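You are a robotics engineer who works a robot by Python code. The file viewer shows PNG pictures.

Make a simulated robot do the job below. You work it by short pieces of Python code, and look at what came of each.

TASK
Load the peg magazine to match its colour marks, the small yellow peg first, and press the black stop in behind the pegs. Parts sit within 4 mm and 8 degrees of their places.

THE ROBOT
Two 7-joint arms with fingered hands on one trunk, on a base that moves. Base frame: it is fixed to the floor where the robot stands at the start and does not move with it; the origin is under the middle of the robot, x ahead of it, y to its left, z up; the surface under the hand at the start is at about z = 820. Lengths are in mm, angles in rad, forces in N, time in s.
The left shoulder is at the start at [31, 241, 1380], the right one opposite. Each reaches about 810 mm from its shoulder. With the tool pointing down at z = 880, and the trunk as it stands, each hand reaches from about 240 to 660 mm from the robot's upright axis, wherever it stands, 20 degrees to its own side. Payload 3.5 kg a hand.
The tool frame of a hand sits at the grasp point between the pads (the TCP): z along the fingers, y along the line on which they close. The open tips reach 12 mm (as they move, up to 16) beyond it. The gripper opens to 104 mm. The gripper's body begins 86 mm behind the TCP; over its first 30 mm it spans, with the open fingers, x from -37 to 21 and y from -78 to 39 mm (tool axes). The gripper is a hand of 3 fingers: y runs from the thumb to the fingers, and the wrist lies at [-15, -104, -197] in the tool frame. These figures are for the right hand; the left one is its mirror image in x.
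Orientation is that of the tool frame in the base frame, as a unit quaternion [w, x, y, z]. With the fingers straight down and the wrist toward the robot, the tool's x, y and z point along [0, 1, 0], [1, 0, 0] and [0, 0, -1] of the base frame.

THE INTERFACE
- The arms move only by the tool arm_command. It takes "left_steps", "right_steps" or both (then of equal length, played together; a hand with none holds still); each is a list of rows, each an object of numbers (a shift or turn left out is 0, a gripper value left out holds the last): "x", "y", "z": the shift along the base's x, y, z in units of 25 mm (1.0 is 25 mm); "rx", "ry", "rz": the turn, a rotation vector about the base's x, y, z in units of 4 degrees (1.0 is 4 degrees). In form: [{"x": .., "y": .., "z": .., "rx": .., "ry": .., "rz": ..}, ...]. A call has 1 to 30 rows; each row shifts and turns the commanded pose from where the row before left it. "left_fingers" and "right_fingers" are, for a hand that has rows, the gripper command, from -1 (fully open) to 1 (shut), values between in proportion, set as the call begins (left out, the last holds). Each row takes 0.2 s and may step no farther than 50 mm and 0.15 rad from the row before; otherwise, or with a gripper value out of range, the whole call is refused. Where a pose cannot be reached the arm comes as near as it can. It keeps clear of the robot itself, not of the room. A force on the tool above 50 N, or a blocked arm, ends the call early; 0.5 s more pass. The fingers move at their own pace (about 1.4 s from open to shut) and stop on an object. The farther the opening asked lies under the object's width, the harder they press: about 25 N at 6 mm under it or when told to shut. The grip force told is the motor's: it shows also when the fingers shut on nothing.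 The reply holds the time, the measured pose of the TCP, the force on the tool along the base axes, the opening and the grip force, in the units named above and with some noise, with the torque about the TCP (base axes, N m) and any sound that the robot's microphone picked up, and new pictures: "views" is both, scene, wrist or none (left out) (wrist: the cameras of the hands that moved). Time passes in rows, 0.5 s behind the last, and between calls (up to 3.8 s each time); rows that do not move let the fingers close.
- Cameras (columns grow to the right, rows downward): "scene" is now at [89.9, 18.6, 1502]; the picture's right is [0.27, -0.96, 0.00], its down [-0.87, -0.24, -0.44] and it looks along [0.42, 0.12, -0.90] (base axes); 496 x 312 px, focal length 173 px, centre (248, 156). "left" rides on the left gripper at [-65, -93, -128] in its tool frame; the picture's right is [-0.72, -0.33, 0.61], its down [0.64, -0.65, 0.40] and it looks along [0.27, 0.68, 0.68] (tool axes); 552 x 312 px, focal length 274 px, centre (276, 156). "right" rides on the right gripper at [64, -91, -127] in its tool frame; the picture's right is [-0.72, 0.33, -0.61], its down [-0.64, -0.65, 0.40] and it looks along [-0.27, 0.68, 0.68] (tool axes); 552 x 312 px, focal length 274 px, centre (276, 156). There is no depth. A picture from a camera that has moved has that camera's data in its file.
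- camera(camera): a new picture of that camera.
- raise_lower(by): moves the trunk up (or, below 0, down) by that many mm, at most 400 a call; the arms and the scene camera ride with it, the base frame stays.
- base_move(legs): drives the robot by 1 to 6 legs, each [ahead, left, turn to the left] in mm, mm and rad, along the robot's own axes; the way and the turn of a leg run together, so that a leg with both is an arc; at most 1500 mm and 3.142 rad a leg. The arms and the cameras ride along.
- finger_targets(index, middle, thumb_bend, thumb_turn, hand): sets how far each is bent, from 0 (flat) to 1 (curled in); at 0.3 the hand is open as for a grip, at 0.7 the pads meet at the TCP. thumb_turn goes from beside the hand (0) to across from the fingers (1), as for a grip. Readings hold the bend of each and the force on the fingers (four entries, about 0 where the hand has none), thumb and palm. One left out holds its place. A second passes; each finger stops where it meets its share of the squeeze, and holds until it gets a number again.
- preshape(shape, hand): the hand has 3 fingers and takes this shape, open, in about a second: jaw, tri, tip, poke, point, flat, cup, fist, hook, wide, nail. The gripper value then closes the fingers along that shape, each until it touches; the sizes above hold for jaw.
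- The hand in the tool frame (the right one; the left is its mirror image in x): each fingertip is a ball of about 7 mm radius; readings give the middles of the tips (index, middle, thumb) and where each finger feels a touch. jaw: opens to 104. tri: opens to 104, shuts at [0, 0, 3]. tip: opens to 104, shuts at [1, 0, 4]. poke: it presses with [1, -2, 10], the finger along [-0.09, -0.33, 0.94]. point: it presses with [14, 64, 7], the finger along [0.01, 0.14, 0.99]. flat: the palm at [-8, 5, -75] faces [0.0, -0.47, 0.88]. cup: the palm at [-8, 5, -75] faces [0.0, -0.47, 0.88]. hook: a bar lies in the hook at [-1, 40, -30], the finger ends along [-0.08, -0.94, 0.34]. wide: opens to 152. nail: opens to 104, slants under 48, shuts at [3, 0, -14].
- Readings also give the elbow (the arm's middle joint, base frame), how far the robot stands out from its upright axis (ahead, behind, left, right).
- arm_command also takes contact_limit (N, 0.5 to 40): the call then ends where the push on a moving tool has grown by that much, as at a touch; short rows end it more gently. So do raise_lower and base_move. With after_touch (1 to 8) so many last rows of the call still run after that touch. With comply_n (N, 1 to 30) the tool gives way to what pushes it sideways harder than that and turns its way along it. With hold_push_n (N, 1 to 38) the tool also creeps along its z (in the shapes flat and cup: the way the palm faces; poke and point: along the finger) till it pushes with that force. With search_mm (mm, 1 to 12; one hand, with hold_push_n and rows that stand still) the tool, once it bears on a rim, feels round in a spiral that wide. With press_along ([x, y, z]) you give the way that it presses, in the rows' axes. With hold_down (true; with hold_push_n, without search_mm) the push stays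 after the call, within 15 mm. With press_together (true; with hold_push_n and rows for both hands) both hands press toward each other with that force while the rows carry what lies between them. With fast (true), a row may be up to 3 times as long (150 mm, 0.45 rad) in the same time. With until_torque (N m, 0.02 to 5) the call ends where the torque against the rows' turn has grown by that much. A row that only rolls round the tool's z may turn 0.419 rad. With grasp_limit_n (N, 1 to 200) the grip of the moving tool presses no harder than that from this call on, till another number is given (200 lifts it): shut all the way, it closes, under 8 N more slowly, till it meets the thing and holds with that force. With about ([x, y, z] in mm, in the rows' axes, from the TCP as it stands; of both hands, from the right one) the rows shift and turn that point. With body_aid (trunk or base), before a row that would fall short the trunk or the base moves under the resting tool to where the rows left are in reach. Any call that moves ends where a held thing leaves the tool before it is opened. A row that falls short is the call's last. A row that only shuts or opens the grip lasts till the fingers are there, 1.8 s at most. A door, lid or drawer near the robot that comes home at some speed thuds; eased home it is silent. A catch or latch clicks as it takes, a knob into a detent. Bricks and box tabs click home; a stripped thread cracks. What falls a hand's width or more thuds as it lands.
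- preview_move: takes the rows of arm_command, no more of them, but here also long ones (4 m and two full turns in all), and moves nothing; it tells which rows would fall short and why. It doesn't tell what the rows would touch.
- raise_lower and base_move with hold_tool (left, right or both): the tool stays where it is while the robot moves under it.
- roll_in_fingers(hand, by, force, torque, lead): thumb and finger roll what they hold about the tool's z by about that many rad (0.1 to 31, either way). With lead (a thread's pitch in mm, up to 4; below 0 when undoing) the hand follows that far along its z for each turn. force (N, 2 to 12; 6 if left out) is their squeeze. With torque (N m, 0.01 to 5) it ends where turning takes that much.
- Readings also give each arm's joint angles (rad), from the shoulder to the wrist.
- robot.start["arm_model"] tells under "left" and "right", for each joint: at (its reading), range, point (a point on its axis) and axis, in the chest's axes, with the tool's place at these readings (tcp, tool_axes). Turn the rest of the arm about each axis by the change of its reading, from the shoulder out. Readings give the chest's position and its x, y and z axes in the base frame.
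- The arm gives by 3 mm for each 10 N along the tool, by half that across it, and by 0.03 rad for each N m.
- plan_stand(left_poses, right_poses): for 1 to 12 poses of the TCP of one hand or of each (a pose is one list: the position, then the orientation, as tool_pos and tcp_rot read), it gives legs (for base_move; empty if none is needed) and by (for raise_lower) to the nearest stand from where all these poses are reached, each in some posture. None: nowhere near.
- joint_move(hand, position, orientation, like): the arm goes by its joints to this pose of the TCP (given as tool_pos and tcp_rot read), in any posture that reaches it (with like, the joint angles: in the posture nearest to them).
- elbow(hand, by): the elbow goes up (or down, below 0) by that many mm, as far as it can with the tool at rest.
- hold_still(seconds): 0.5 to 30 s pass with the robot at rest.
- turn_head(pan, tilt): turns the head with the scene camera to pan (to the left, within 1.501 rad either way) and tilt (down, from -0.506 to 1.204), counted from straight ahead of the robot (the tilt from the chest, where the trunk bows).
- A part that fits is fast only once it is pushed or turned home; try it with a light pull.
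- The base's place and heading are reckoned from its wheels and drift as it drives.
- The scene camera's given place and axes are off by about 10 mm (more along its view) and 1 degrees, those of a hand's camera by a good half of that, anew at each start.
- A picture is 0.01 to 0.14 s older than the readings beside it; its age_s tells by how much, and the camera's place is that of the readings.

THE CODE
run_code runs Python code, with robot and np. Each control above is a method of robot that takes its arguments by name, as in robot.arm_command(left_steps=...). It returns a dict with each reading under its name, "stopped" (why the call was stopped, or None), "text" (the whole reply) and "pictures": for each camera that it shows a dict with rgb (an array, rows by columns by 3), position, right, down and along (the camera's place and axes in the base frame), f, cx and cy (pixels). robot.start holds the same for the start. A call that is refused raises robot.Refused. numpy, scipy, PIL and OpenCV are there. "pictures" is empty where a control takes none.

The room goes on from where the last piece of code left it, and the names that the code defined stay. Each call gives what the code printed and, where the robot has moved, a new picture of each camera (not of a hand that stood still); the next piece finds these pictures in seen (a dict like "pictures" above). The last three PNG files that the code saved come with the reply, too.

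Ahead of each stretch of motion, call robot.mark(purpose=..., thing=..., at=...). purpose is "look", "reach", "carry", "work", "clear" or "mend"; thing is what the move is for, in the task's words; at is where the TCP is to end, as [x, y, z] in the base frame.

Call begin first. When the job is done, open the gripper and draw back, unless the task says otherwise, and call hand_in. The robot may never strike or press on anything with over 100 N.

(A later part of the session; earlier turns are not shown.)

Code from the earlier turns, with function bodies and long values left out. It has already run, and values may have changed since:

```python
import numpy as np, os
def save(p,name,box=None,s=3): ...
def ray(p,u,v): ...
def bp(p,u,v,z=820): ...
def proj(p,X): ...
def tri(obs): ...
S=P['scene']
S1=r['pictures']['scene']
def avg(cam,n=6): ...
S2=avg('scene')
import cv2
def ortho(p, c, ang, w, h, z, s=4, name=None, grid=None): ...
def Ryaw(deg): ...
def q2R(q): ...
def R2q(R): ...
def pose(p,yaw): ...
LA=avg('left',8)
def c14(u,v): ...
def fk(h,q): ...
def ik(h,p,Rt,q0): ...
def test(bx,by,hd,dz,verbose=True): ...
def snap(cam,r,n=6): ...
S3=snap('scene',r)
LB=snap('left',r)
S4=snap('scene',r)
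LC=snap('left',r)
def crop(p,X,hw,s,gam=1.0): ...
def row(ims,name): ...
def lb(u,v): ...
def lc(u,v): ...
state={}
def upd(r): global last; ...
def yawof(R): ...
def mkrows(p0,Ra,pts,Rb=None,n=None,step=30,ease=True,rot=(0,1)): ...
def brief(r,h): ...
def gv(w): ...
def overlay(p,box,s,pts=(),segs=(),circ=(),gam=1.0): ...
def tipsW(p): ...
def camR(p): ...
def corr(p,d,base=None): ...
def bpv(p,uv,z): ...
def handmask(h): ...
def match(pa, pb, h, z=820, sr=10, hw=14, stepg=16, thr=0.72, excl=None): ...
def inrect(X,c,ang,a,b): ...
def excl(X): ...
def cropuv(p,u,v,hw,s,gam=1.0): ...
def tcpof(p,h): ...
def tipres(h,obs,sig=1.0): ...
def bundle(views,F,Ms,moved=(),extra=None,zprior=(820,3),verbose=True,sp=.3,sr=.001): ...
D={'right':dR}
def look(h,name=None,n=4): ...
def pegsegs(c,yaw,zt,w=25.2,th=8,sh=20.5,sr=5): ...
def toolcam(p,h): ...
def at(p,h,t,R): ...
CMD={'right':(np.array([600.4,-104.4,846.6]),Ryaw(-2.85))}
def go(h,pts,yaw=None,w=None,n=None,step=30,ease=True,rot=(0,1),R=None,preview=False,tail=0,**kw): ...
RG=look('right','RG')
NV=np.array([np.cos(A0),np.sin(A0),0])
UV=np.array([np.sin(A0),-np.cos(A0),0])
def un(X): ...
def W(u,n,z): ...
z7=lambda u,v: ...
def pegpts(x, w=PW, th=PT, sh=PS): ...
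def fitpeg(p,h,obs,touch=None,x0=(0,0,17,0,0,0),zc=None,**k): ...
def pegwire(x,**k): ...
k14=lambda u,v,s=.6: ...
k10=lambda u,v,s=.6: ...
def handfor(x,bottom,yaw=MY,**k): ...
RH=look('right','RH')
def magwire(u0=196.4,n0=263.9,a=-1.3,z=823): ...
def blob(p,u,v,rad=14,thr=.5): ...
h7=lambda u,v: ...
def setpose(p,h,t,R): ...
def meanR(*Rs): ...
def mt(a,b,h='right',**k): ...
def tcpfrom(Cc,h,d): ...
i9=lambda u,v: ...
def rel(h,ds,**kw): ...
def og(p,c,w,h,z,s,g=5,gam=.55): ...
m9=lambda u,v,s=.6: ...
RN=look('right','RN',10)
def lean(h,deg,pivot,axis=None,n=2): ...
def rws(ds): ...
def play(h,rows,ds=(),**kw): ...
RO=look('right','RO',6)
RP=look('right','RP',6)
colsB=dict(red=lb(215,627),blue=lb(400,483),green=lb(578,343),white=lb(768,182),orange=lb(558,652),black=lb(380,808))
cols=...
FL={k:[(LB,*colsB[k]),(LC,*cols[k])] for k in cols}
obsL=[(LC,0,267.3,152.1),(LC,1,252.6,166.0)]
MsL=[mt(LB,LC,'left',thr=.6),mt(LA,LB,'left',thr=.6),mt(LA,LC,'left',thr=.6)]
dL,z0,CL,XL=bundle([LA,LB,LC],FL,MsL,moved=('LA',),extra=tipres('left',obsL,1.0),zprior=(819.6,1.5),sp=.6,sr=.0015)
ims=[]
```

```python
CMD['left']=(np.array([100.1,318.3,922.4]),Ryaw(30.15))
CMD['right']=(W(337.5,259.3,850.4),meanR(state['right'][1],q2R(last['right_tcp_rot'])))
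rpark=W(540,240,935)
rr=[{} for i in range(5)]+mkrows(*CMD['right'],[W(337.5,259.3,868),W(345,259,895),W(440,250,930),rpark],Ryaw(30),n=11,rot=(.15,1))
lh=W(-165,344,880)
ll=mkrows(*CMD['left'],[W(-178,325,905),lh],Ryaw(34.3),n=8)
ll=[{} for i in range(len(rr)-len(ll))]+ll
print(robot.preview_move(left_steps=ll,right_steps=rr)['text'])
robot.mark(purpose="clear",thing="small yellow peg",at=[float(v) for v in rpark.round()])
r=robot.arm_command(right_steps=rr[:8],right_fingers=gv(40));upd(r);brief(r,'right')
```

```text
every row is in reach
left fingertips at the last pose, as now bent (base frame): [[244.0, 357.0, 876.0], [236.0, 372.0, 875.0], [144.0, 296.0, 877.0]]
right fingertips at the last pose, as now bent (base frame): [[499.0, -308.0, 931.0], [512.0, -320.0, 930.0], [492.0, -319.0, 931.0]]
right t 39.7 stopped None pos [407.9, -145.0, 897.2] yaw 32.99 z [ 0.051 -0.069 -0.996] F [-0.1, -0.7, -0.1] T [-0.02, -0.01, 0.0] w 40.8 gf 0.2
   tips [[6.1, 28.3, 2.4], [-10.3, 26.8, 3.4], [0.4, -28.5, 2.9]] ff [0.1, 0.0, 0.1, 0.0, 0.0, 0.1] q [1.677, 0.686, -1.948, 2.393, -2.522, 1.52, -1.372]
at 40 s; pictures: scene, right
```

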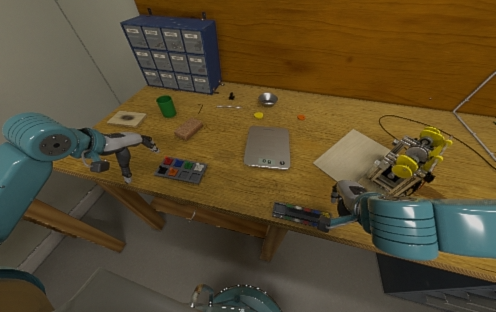

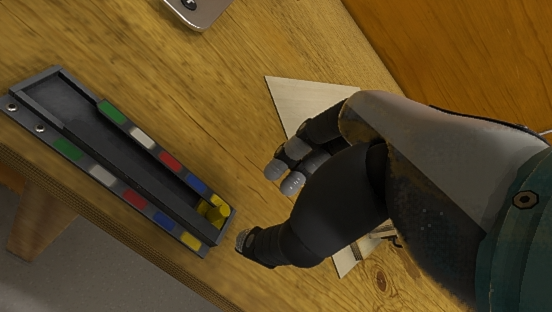

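```python
RQ=look('right','RQ',5)
t=(RQ['tcp']+last['right_tool_pos'])/2;Q=at(RQ,'right',t,RQ['R'])
overlay(Q,(160,160,260,270),8,segs=pegsegs(W(342.2,260.4,0),32.9,831.7,26.3)+magwire(196.4,263.25,-1.1,823.6),gam=.55).save('b.png')
robot.mark(purpose="reach",thing="blue peg",at=[float(v) for v in lh.round()])
r=robot.arm_command(left_steps=ll[8:],right_steps=rr[8:],left_fingers=gv(26));upd(r);brief(r,'right');brief(r,'left')
CMD['right']=(rpark,Ryaw(30));CMD['left']=(lh,Ryaw(34.3))
LD=look('left','LD',5)
def best(p,h,cmd=True):
    ts=[p['tcp'],np.array(last[h+'_tool_pos'])]+([CMD[h][0]] if cmd else [])
    Rs=[p['R'],q2R(last[h+'_tcp_rot'])]+([CMD[h][1]] if cmd else [])
    setpose(p,h,np.mean(ts,0),meanR(*Rs));return corr(p,D[h])
Ld=best(LD,'left')
overlay(Ld,(220,150,380,290),8,segs=pegsegs(W(-167.2,346.4,0),34.3,830.3,26.3),circ=[(Y,7) for Y in tipsW(LD)],gam=.6).save('a.png')
```

```text
look right [ 409.51 -145.28  897.68] yaw 32.84 z [ 0.055 -0.069 -0.996]
right t 41.8 stopped None pos [500.3, -314.3, 933.7] yaw 30.15 z [ 0.001 -0.01  -1.   ] F [-0.9, -0.6, 0.3] T [-0.03, -0.02, -0.02] w 40.8 gf 0.0
   tips [[6.1, 28.3, 2.4], [-10.3, 26.8, 3.4], [0.4, -28.5, 2.9]] ff [0.1, 0.1, 0.1, 0.0, 0.0, 0.1] q [1.819, 1.559, -1.93, 2.435, -2.335, 1.052, -2.054]
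left t 41.8 stopped None pos [193.5, 329.5, 880.2] yaw 34.31 z [-0.007 -0.001 -1.   ] F [-0.5, -0.3, -0.2] T [-0.01, -0.03, 0.01] w 25.8 gf 0.1
   tips [[-5.9, 20.2, 4.2], [11.0, 19.8, 5.4], [0.5, -21.4, 3.3]] ff [0.0, 0.1, 0.0, 0.1, 0.0, 0.0] q [0.138, 0.822, 0.058, 2.114, 0.642, -1.388, 0.426]
  look left [192.86 329.12 879.55] yaw 34.38 z [-0.007  0.    -1.   ]
at 42 s; pictures: scene, right, left, b.png, a.png
```

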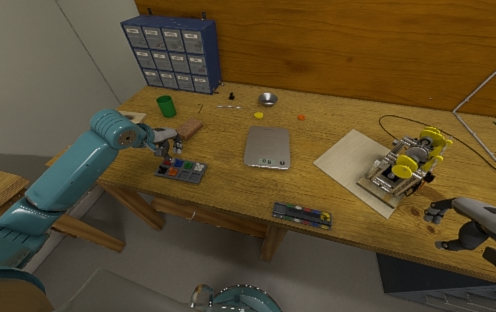

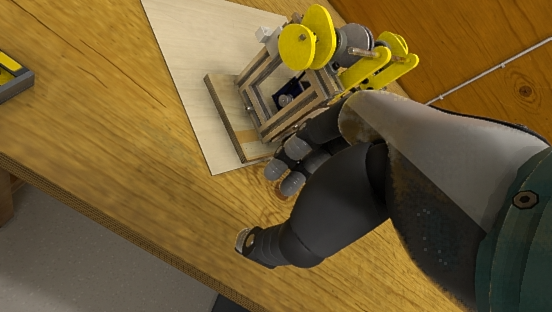

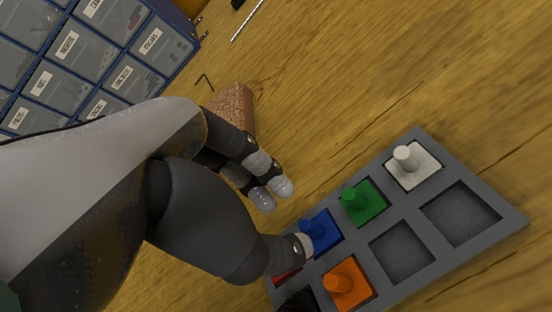

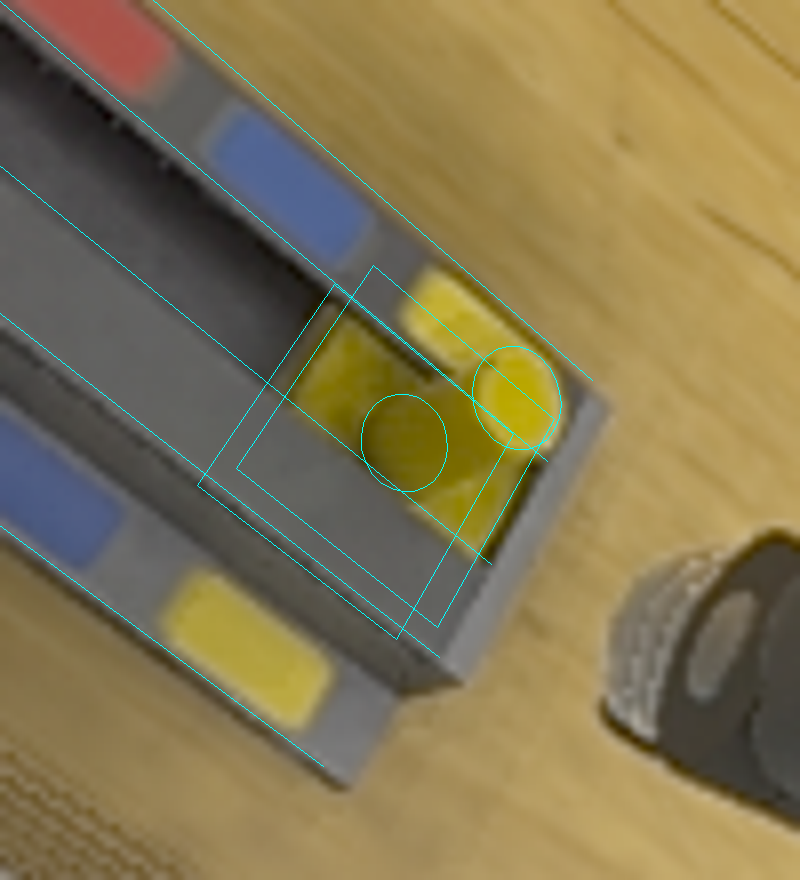

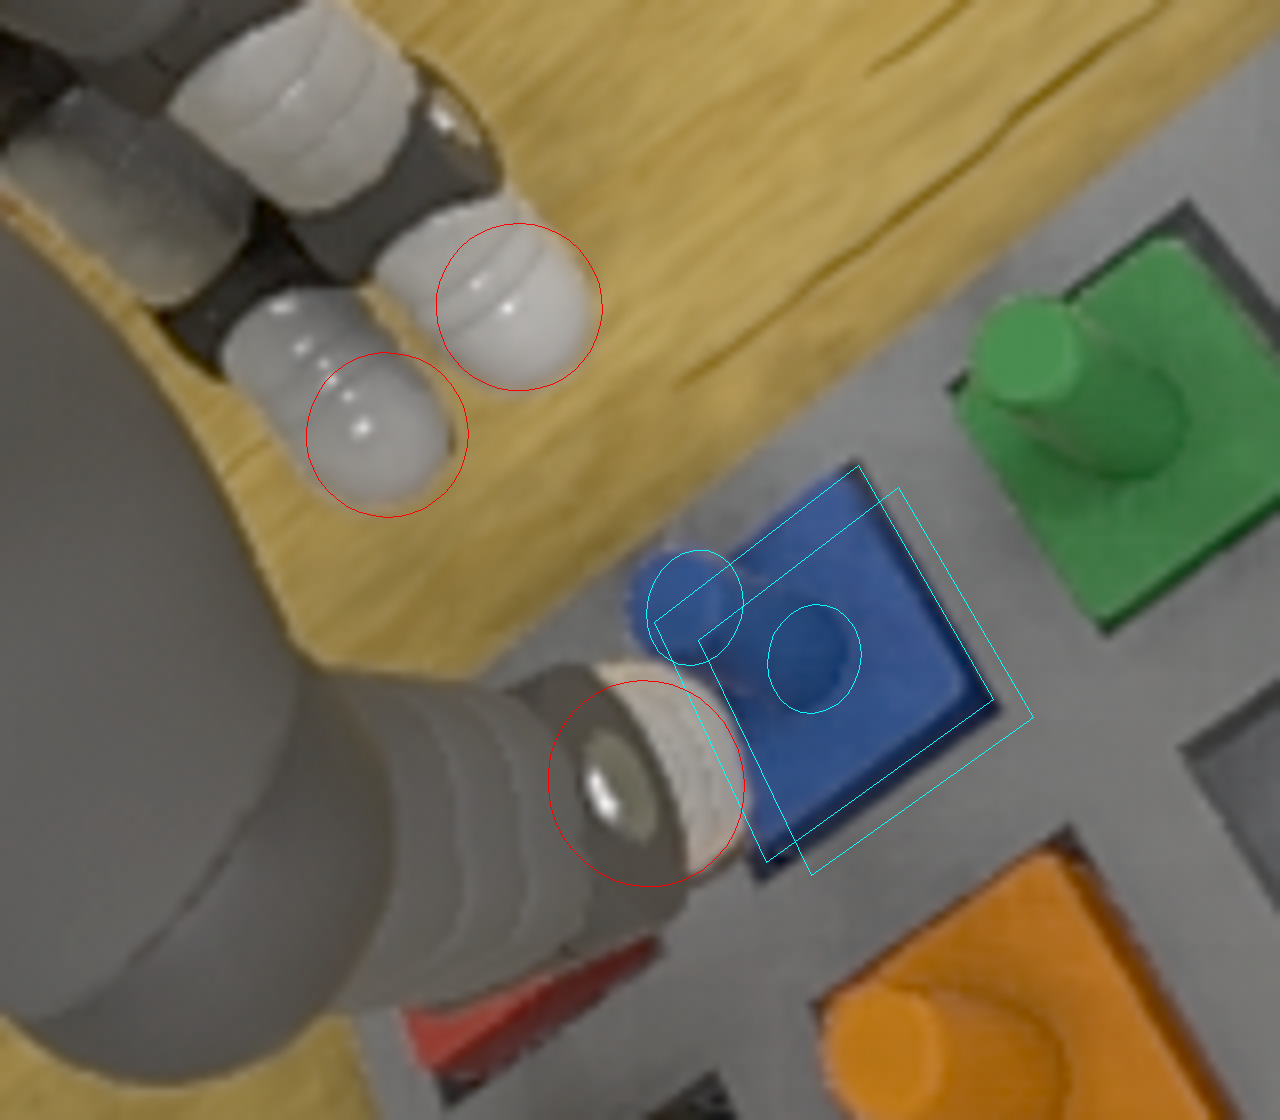

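```python
d8=lambda u,v:(220+u/8,150+v/8)
FL['blue'].append((LD,*d8(675,607)));FL['green'].append((LD,*d8(1026,350)));FL['orange'].append((LD,*d8(885,1040)))
im=np.asarray(LD['rgb']).astype(float)
FL['white'].append((LD,401.6,152.3))
FL['pA']=[(LB,*lb(985,273)),(LC,1283/3,291/3),(LD,459.5,180.3)]
FL['pB']=[(LB,*lb(1130,385)),(LC,1361/3,335/3),(LD,502.5,218)]
FL['pC']=[(LB,*lb(790,428)),(LC,1181/3,386/3),(LD,402.3,218.7)]
FL['pD']=[(LB,*lb(657,535)),(LC,1109/3,451/3),(LD,*d8(1178,748))]
row([cropuv(*o,8,9,.6) for k in ('white','pA','pB') for o in FL[k]],'a.png');row([cropuv(*o,8,9,.6) for k in ('pC','pD','blue') for o in FL[k]],'b.png')
obsL+= [(LD,0,*d8(515,312)),(LD,1,*d8(382,430)),(LD,2,*d8(650,770))]
MsL+=[mt(LC,LD,'left',thr=.65),mt(LB,LD,'left',thr=.6)];print([len(m[2]) for m in MsL])
dL,z0,CL,XL=bundle([LA,LB,LC,LD],FL,MsL,moved=('LA',),extra=tipres('left',obsL,1.0),zprior=(819.6,1.5),sp=.6,sr=.0015)
for k in XL: print(k,un(XL[k]).round(1))
t,R=tcpfrom(CL['LD'],'left',dL);print(un(t),yawof(R),R[:,2])
```

```text
[13, 34, 0, 31, 14]
cost 25.8 292 d [ 0.005 -0.013  0.   ] [-1.235 -3.374 -2.881] sd [0.003 0.003 0.004 0.608 0.786 1.688] z 820.3 base [ 1.681 -5.303 -0.005]
   red [170.814 368.317 851.24 ] [1.2 1.6 2.3]
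   blue [192.582 331.715 852.846] [0.9 1.3 1.5]
   green [213.378 300.057 851.987] [1.  1.2 1.6]
   white [236.903 265.832 852.44 ] [1.1 1.2 1.7]
   orange [160.478 309.824 852.068] [0.8 1.2 1.5]
   black [136.026 340.09  856.09 ] [1.  1.6 2.3]
   trayR [156.841 290.999 827.863] [1.3 1.4 2.9]
   trayB [140.226 313.221 829.943] [1.2 1.5 2.9]
   pA [224.098 240.599 829.293] [1.1 1.2 1.8]
   pB [201.011 224.549 830.231] [1.  1.2 1.7]
   pC [202.065 273.505 828.833] [1.  1.2 1.7]
   pD [186.27  297.056 827.776] [0.9 1.2 1.7]
  extra [ 0.5  0.1 -0.5 -0.8  0.3 -1.   0.6  0.1 -0.9  0.9]
red [-209.8  347.6  851.2]
blue [-167.3  345.2  852.8]
green [-129.4  344.7  852. ]
white [-87.9 345.1 852.4]
orange [-167.1  306.3  852.1]
black [-205.9  302.9  856.1]
trayR [-153.5  292.8  827.9]
trayB [-181.3  291.4  829.9]
pA [-74.2 320.3 829.3]
pB [-73.8 292.2 830.2]
pC [-113.8  320.5  828.8]
pD [-142.1  320.5  827.8]
[-164.596  343.627  879.244] 34.40076121584689 [-0.006 -0.001 -1.   ]
at 42 s; pictures: a.png, b.png
```

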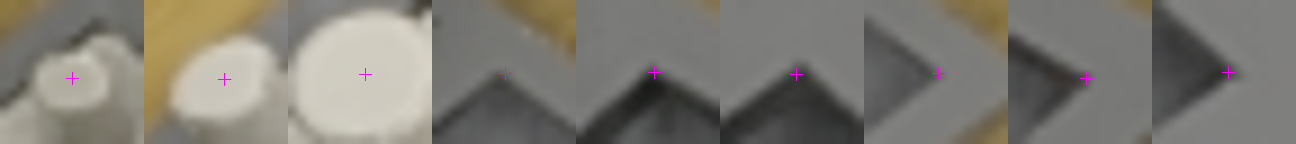

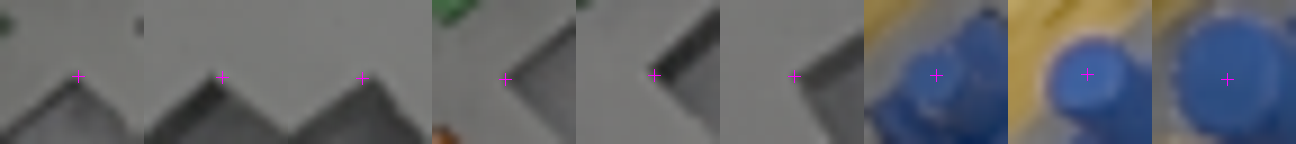

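```python
D['left']=dL
g=W(-165.2,345.0,852.0)
robot.mark(purpose="reach",thing="blue peg",at=[float(v) for v in g.round()])
r=go('left',[g],n=4)
LE=look('left','LE',4);Le=best(LE,'left')
xe=None
overlay(Le,(240,160,340,260),7,segs=pegsegs(W(-167.3,345.1,0),34.3,831.8,26),circ=[(Y,7) for Y in tipsW(LE)],gam=.6).save('a.png')
```

```text
left t 42.9 stopped None pos [193.0, 331.0, 850.5] yaw 34.21 z [-0.006  0.001 -1.   ] F [-0.4, 0.0, -0.6] T [-0.01, -0.03, -0.02] w 26.0 gf 0.0
   tips [[-5.9, 20.2, 4.2], [11.0, 19.8, 5.4], [0.5, -21.4, 3.3]] ff [0.0, 0.0, 0.1, 0.0, 0.0, 0.0] q [0.103, 0.791, 0.031, 2.065, 0.595, -1.309, 0.405]
  look left [194.16 328.49 851.85] yaw 34.30 z [-0.007  0.    -1.   ]
at 43 s; pictures: scene, left, a.png
```

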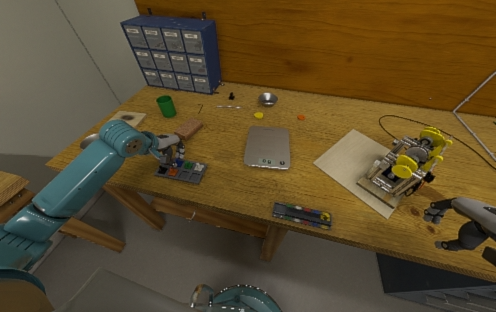

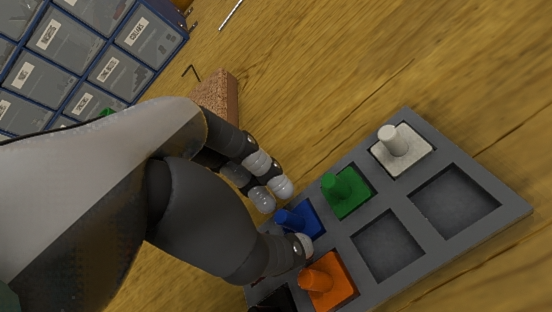

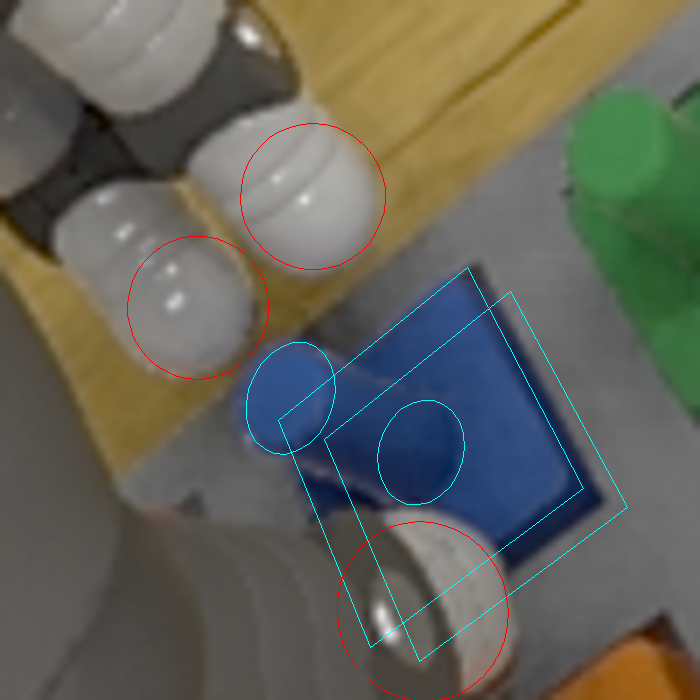

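```python
r=play('left',[{}]*5,w=2,grasp_limit_n=8)
LF=look('left','LF',4);Lf=best(LF,'left')
overlay(Lf,(240,160,340,260),9,segs=pegsegs(W(-167.3,345.1,0),34.3,831.8,26),gam=.6).save('a.png')
```

```text
left t 45.3 stopped None pos [192.9, 330.7, 850.7] yaw 34.21 z [-0.006  0.001 -1.   ] F [-0.3, 0.3, 0.2] T [0.01, -0.01, -0.03] w 0.9 gf 8.2
   tips [[-5.7, 2.7, 2.7], [11.0, 10.8, 3.2], [-0.9, -5.8, 2.7]] ff [3.1, 4.7, 0.0, 0.0, 5.6, 0.0] q [0.101, 0.791, 0.031, 2.066, 0.595, -1.309, 0.405]
    left_mean force [-0.07, -0.39, 0.19]
    left_touch [[-1.0, 1.8, 3.2], [8.0, 6.6, 2.0], [2.3, -2.4, 3.3]]
    right_mean force [0.06, -0.04, -0.01]
   un [-166.3  344.8  850.7] cmd [-165.2  345.   852. ] Fun [-0.4 -0.1  0.2] mean [ 0.3 -0.3  0.2]
  look left [194.   328.26 852.01] yaw 34.31 z [-0.007  0.    -1.   ]
at 45 s; pictures: scene, left, a.png
```

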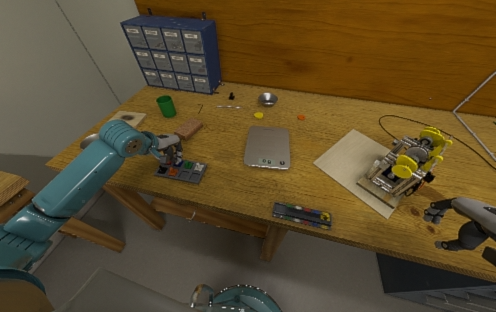

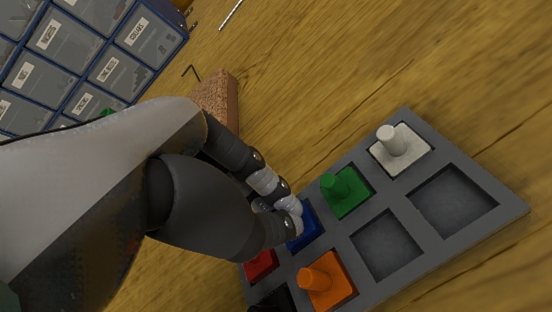

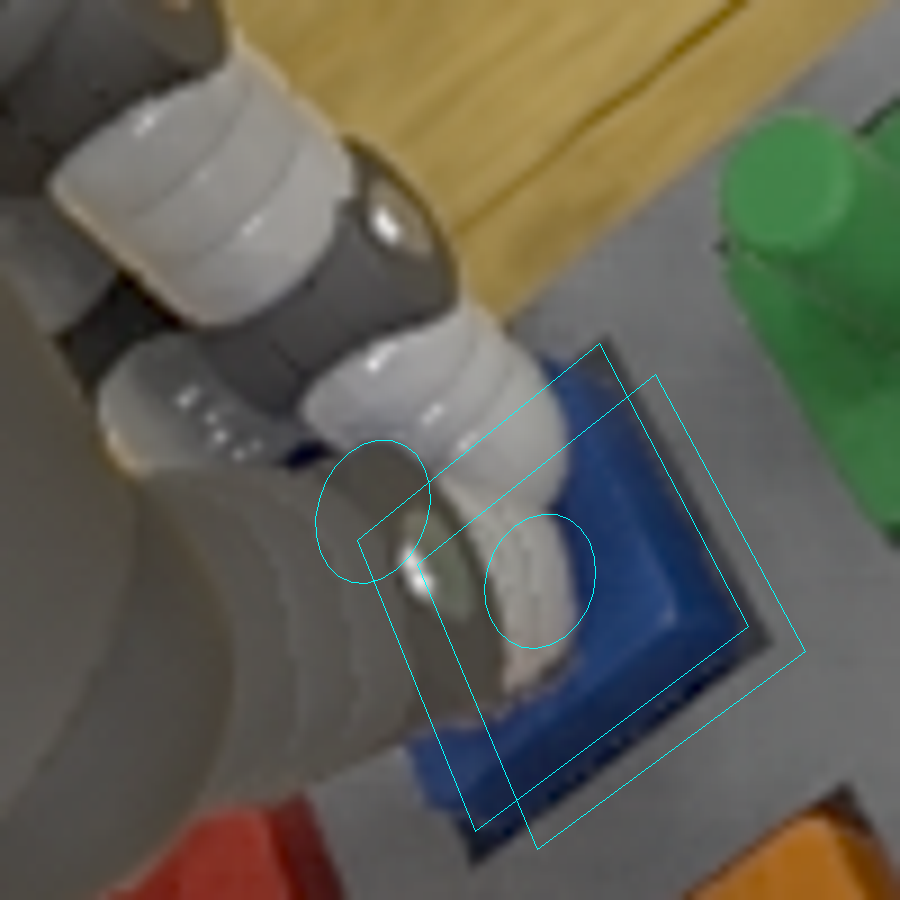

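```python
LF=look('left','LF',10);Lf=best(LF,'left')
overlay(Lf,(270,190,335,260),16,gam=.5).save('a.png')
```

```text
look left [194.   328.26 852.01] yaw 34.31 z [-0.007  0.    -1.   ]
at 45 s; pictures: a.png
```

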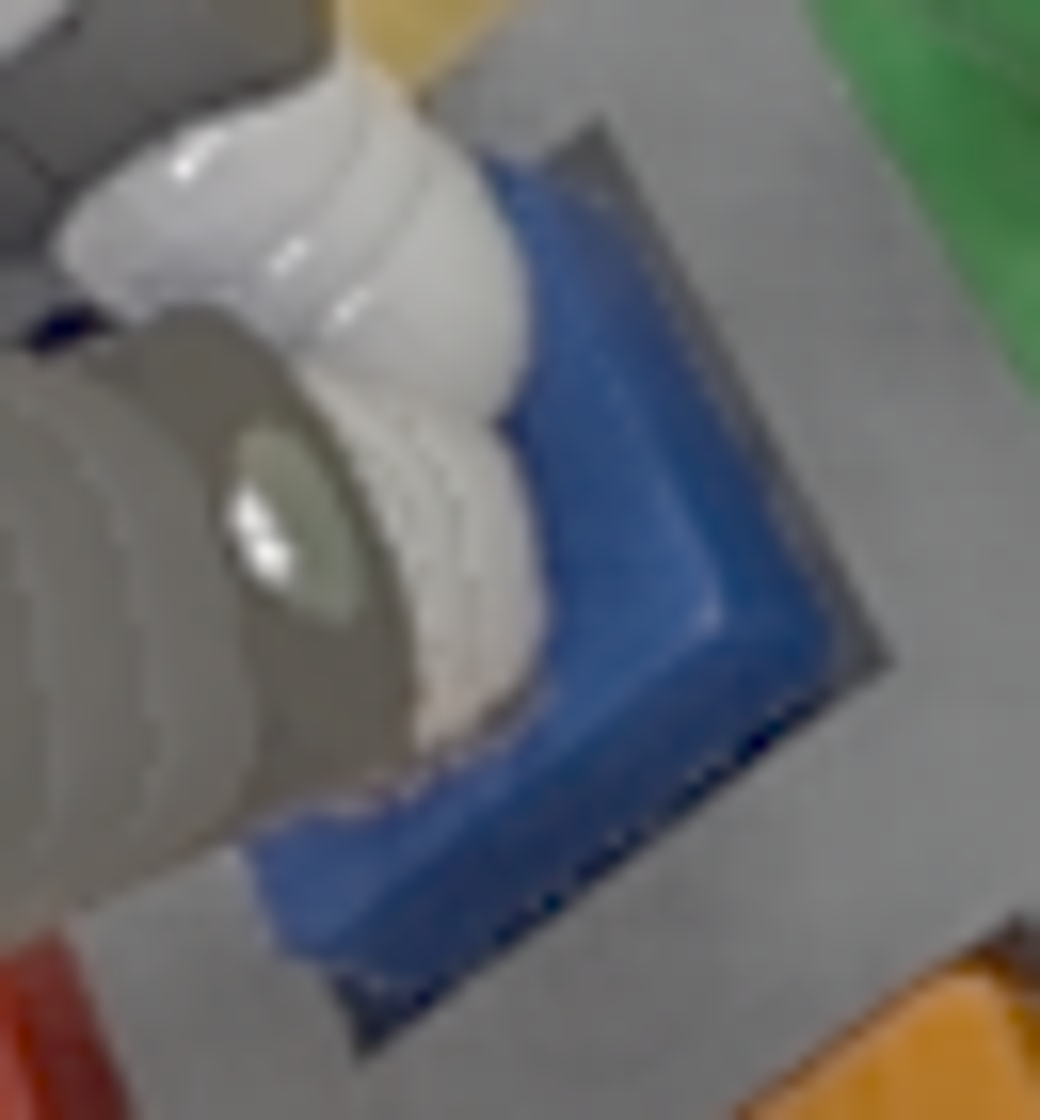

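```python
f16=lambda u,v,s=.6:np.array([270+u/16,190+v/16,s])
xb=fitpeg(LF,'left',dict(tmm=f16(735,625),tpm=f16(292,975),tmp=f16(510,150,1),bmm=f16(845,660),bmp=f16(620,205,1)),touch=(4.5,2.9,3),w=26.2,x0=(3,1,17,0,0,0))
overlay(toolcam(LF,'left'),(255,180,335,260),12,segs=pegwire(xb,w=26.2),gam=.5).save('a.png')
```

```text
peg [ 4.6  2.  17.9  4.1 -2.  -0.3] sd [0.5 0.6 0.8 1.8 1.8 1.1] res [ 1.  -1.2 -2.   1.5  0.1 -1.6  1.6  0.8  0.1 -1.2 -1.3 -0.4] bottom [ 4.4  1.5 25.8]
at 45 s; pictures: a.png
```

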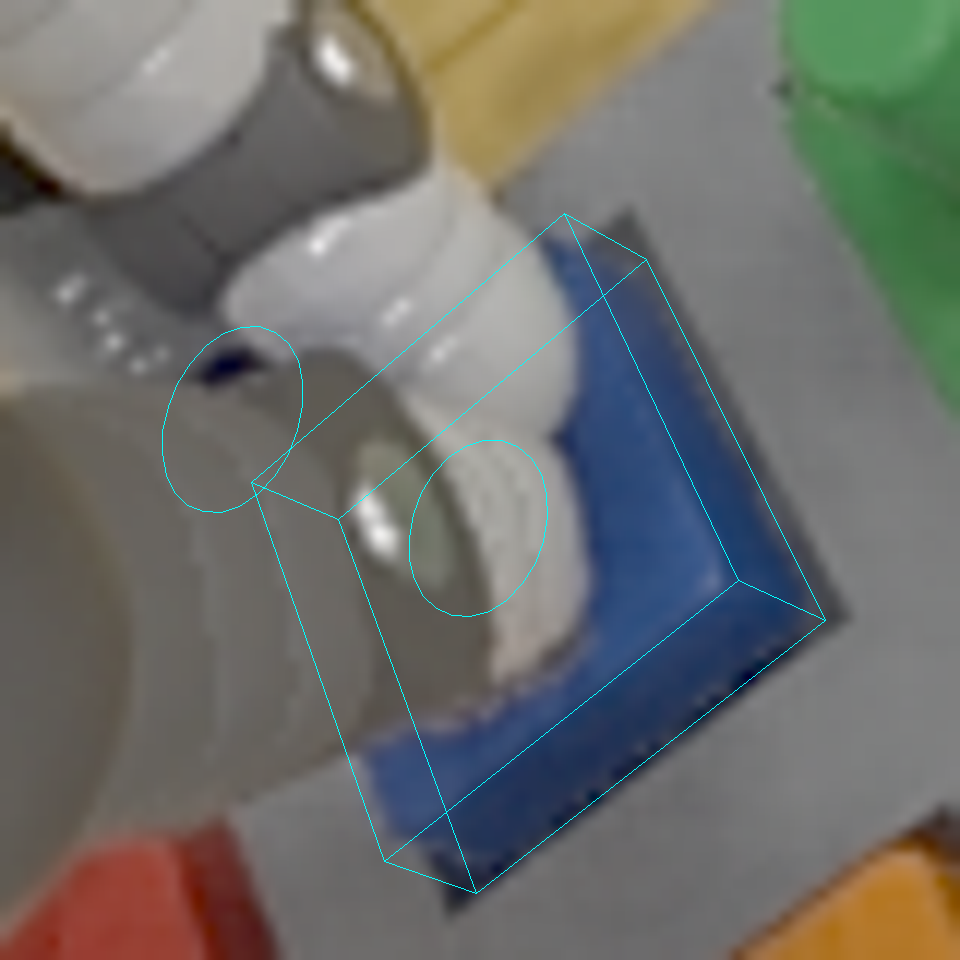

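```python
e=W(180,266,878)
path=[W(-165.2,345,868),W(-158,343,890),W(-110,332,903),W(90,286,900),e]
_,Rh=handfor(xb,W(212,263,838),yaw=32.9,w=26)
go('left',path,R=Rh,rot=(.2,1),step=32,preview=True)
robot.mark(purpose="carry",thing="blue peg",at=[float(v) for v in e.round()])
r=go('left',path,R=Rh,rot=(.2,1),step=32)
LG=look('left','LG',8);Lg=best(LG,'left')
overlay(Lg,(270,60,520,290),5,segs=magwire(196.4,263.25,-1.1,823.6),gam=.55).save('a.png')
overlay(Lg,(270,190,335,260),16,gam=.5).save('b.png')
```

```text
14 every row is in reach
left fingertips at the last pose, as now bent (base frame): [[327.0, -4.0, 874.0], [325.0, 15.0, 874.0], [317.0, -4.0, 873.0]]
left t 48.7 stopped None pos [321.2, -1.3, 877.0] yaw 32.40 z [ 0.036  0.062 -0.997] F [0.3, -0.6, 0.1] T [0.01, 0.03, -0.03] w 0.1 gf 5.6
   tips [[-6.2, 1.1, 2.8], [10.9, 10.0, 3.5], [0.3, -7.2, 2.8]] ff [0.1, 5.3, 0.0, 0.0, 5.6, 0.0] q [0.524, 0.113, -0.986, 2.173, -0.255, -1.932, 0.904]
    left_touch [None, [7.7, 5.8, 4.4], [0.4, -2.1, 3.0]]
  look left [321.16  -1.34 878.12] yaw 32.41 z [ 0.037  0.062 -0.997]
at 49 s; pictures: scene, left, a.png, b.png
```

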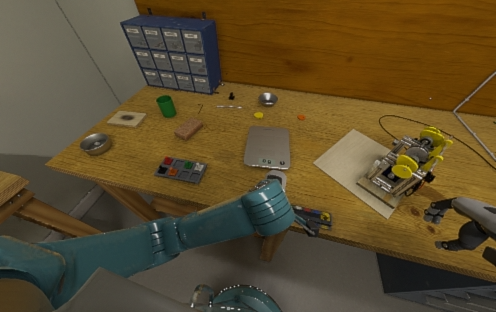

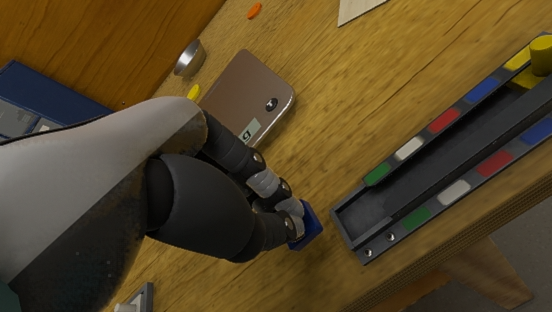

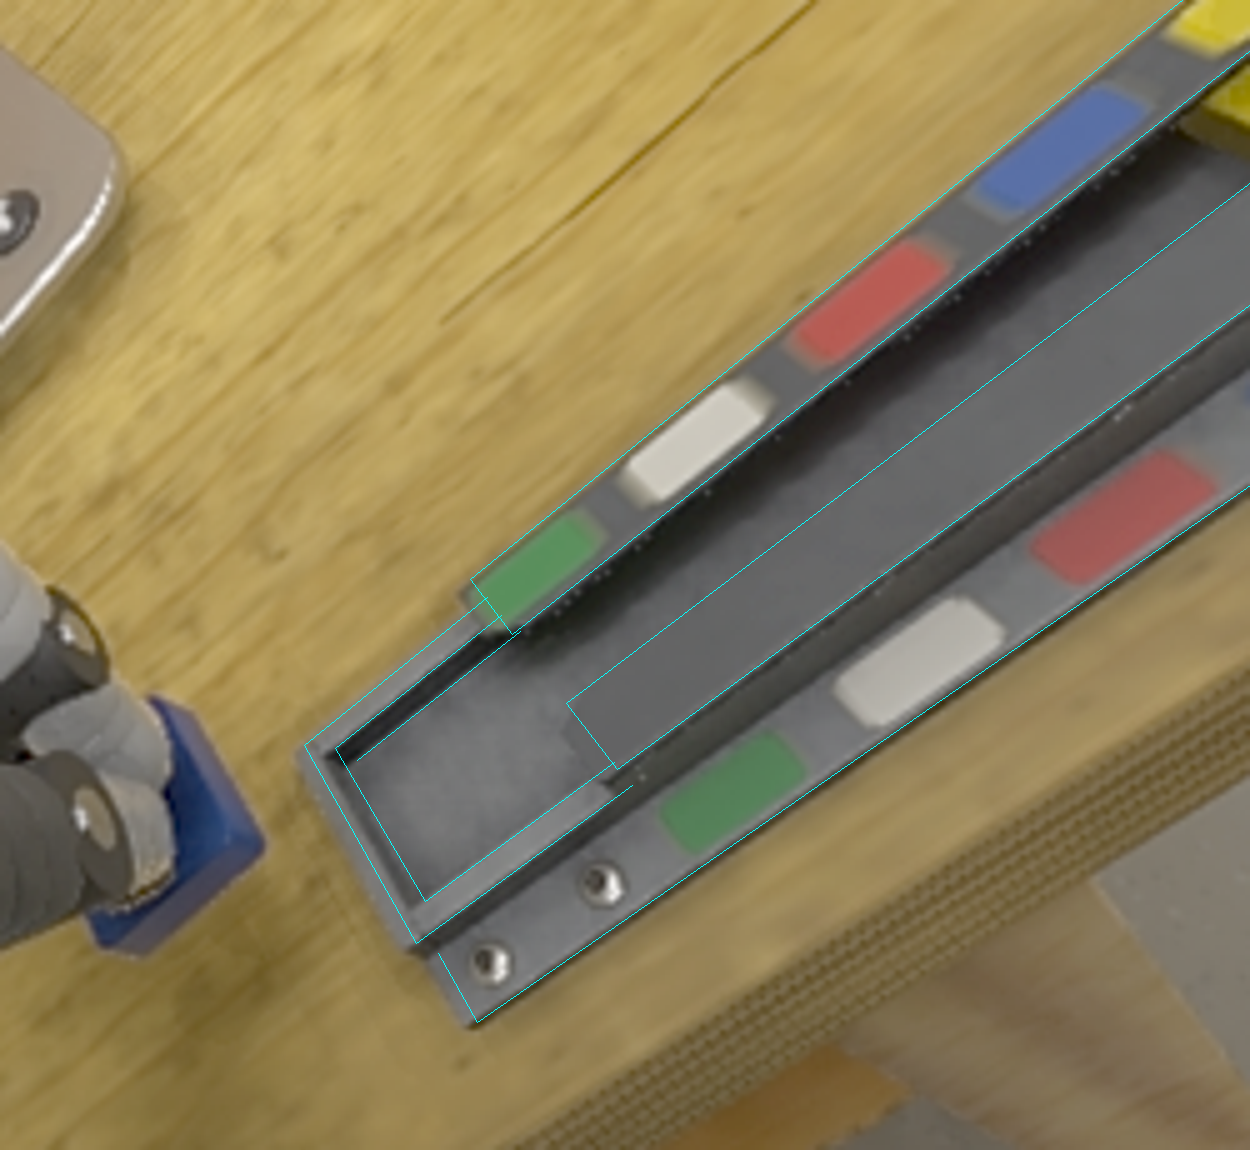

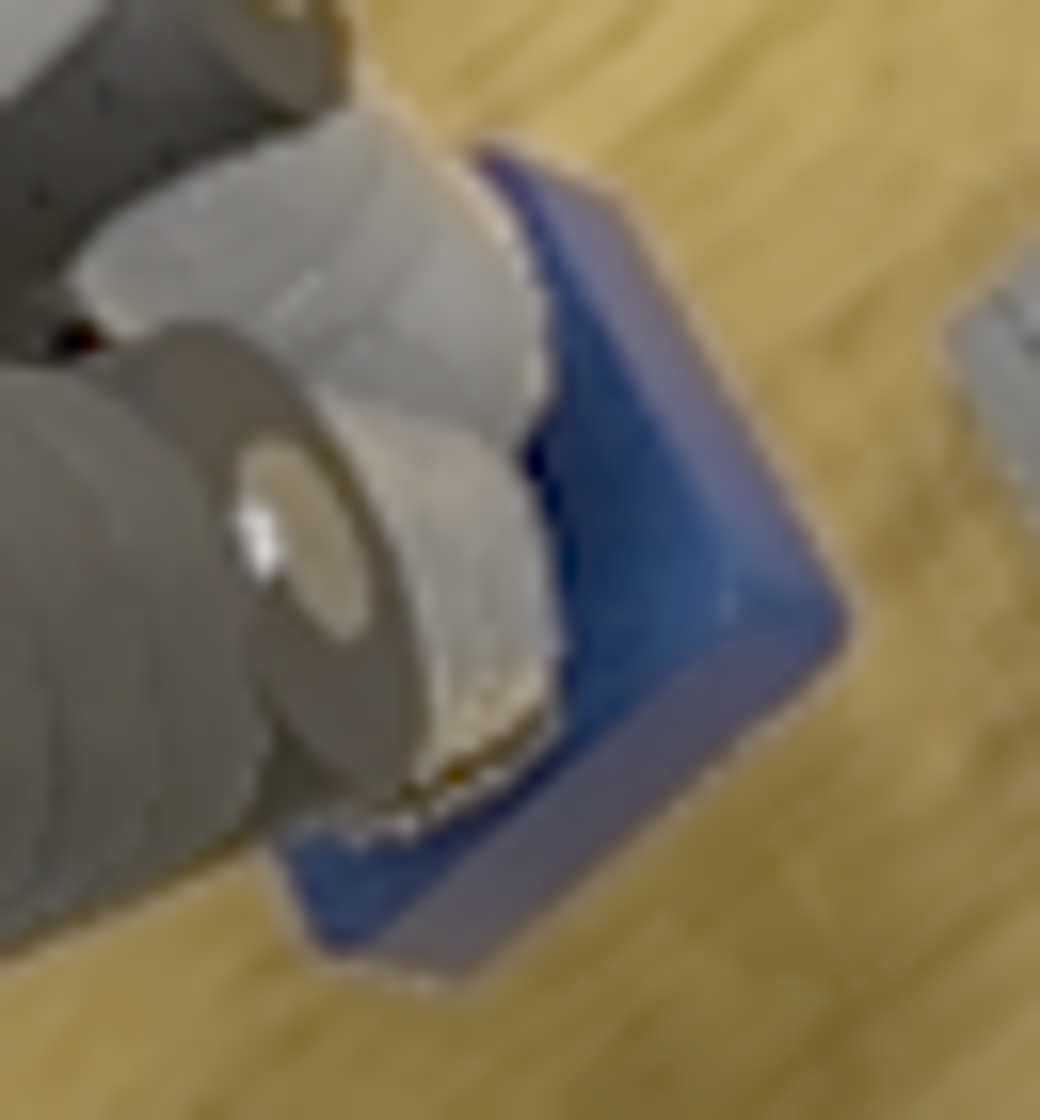

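```python
CN=['g','w','r','b','y']
def magframe(m):
    a=np.radians(m[3]);e1=np.cos(a)*UV+np.sin(a)*NV;return W(m[0],m[1],m[2]),np.array([e1,np.cross([0,0,1],e1),[0,0,1]]).T
MAG=np.array([196.4,263.25,823.6,-1.1])
LM={}
for i,c in enumerate(CN):
    LM[c+'F']=np.array([41+26.35*i,12.3,12.]);LM[c+'N']=np.array([41+26.35*i,-22.9,0.2])
LM['s1']=np.array([3.4,-22.8,1.5]);LM['s2']=np.array([21.3,-22.6,1.5])
def LW(k,m=None,lm=None):
    o,B=magframe(MAG if m is None else m);return o+B@(lm or LM)[k]
def markpx(pc,k,h):
    X=LW(k);o,B=magframe(MAG);s=4
    for it in range(3):
        a,b=np.meshgrid(np.arange(-13*s,13*s+1)/s,np.arange(-5.5*s,5.5*s+1)/s)
        Xg=X+a[...,None]*B[:,0]+b[...,None]*B[:,1];uv=(proj(pc,Xg)-.5).astype(np.float32)
        core=(abs(a)<9.5)&(abs(b)<4.5)
        if uv[core][:,0].min()<1 or uv[core][:,0].max()>550 or uv[core][:,1].min()<1 or uv[core][:,1].max()>310: return None
        im=cv2.remap(np.asarray(pc['rgb']).astype(np.float32),uv[...,0],uv[...,1],cv2.INTER_LINEAR,borderMode=cv2.BORDER_REPLICATE)
        ref=np.median(im[(abs(a)<5)&(abs(b)<2)],0);bg=np.median(im[(abs(a)>11.5)&(abs(b)<3)],0);dv=ref-bg
        if np.linalg.norm(dv)<14: return None
        al=(im-bg)@dv/(dv@dv);rs=np.linalg.norm(im-bg-al[...,None]*dv,axis=2)
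        w=(al>.5)&(rs<.5*np.linalg.norm(dv));n,l=cv2.connectedComponents(w.astype(np.uint8),connectivity=4);w=(l==l[a.shape[0]//2,a.shape[1]//2])&w
        if w.sum()<100: return None
        X=X+a[w].mean()*B[:,0]+b[w].mean()*B[:,1]
    ar=w.sum()/s/s
    return (*proj(pc,X),ar) if 115<ar<165 else None
def screwpx(pc,k):
    u,v=proj(pc,LW(k)+[0,0,.3]);g=np.asarray(pc['rgb']).astype(np.float32).mean(2)
    if not(8<u<544 and 8<v<304): return None
    u0,v0=int(u),int(v);sub=cv2.resize(g[v0-5:v0+6,u0-5:u0+6],None,fx=8,fy=8,interpolation=cv2.INTER_CUBIC)
    dg=cv2.GaussianBlur(sub,(0,0),9)-cv2.GaussianBlur(sub,(0,0),20);dg=dg[16:-16,16:-16];j,i=np.unravel_index(dg.argmin(),dg.shape)
    return (u0-5+(i+16.5)/8,v0-5+(j+16.5)/8,dg.min())
setpose(RP,'right',W(337.5,259.3,850.4),RP['R']);setpose(RQ,'right',t if False else (RQ['tcp']+np.array([407.9,-145.0,897.2]))/2,RQ['R'])
setpose(RO,'right',W(239.1,262,849.9),RO['R']);setpose(RN,'right',W(225.6,262.3,851),RN['R'])
OBS={}
for p,h in [(RG,'right'),(RH,'right'),(RO,'right'),(RP,'right'),(RQ,'right'),(LG,'left')]:
    pc=corr(p,D[h]);o={}
    for k in LM:
        x=screwpx(pc,k) if k[0]=='s' else markpx(pc,k,h)
        if x is not None: o[k]=x
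    OBS[p['name']]=o;print(p['name'],{k:(np.round(np.array(x[:2])-proj(pc,LW(k)),1).tolist(),int(x[2])) for k,x in o.items()})
overlay(Lg,(310,170,420,280),10,gam=.5).save('a.png')
overlay(corr(RP,D['right']),(0,20,170,170),8,gam=.5).save('b.png')
```

```text
RG {'gF': ([0.4, 0.2], 132), 'gN': ([1.3, -0.8], 129), 'wF': ([0.5, 0.1], 139), 'wN': ([0.9, -0.9], 126), 'rF': ([0.4, -0.4], 143), 'bF': ([0.0, -0.5], 131), 'yF': ([-0.0, -1.0], 144), 's1': ([1.1, -0.3], -21), 's2': ([1.4, -0.4], -17)}
RH {'gN': ([0.1, 0.6], 128), 'wN': ([-0.3, 0.5], 128), 'bF': ([-0.7, 0.9], 129), 'yF': ([-0.8, 0.2], 144), 's1': ([0.2, 1.4], -21), 's2': ([0.5, 1.5], -23)}
RO {'wN': ([-0.3, -0.9], 126), 'rN': ([-0.4, -1.4], 128), 'bF': ([-0.5, -0.5], 132), 'bN': ([-0.5, -1.9], 122), 'yF': ([-0.5, -1.1], 147), 's1': ([-0.3, -0.3], -22), 's2': ([-0.4, 0.2], -16)}
RP {'gF': ([-1.4, 0.7], 134), 'gN': ([0.2, 0.6], 132), 'wF': ([-1.5, 0.2], 140), 'wN': ([-0.9, 0.2], 137), 'rF': ([-0.8, -0.6], 161), 'rN': ([-1.0, -0.3], 132), 'bF': ([-1.8, -0.7], 126), 'bN': ([-1.1, -0.9], 123), 'yF': ([-4.0, -3.2], 151), 'yN': ([-0.1, -0.3], 127), 's1': ([-2.5, 1.3], -26), 's2': ([-1.3, 1.8], -32)}
RQ {'gF': ([-0.8, 1.4], 138), 'gN': ([1.0, 1.2], 130), 'wF': ([-0.9, 1.1], 140), 'wN': ([-0.3, 0.9], 125), 'rF': ([-0.6, 0.8], 144), 'rN': ([-0.2, 0.5], 127), 'bF': ([-0.8, 0.8], 132), 'bN': ([-0.2, 0.2], 122), 'yN': ([-0.2, 0.3], 132), 's1': ([-0.7, 1.9], -38), 's2': ([-0.5, 2.0], -34)}
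LG {'gF': ([-2.0, 1.9], 136), 'gN': ([-3.5, 0.7], 138), 'wF': ([-2.5, 2.4], 141), 'wN': ([-3.6, 2.0], 133), 'rF': ([-3.0, 2.8], 143), 'rN': ([-4.9, 2.8], 131), 'bF': ([-3.3, 3.5], 131), 's1': ([-2.8, 1.2], -26), 's2': ([-2.5, 1.6], -26)}
at 49 s; pictures: a.png, b.png
```

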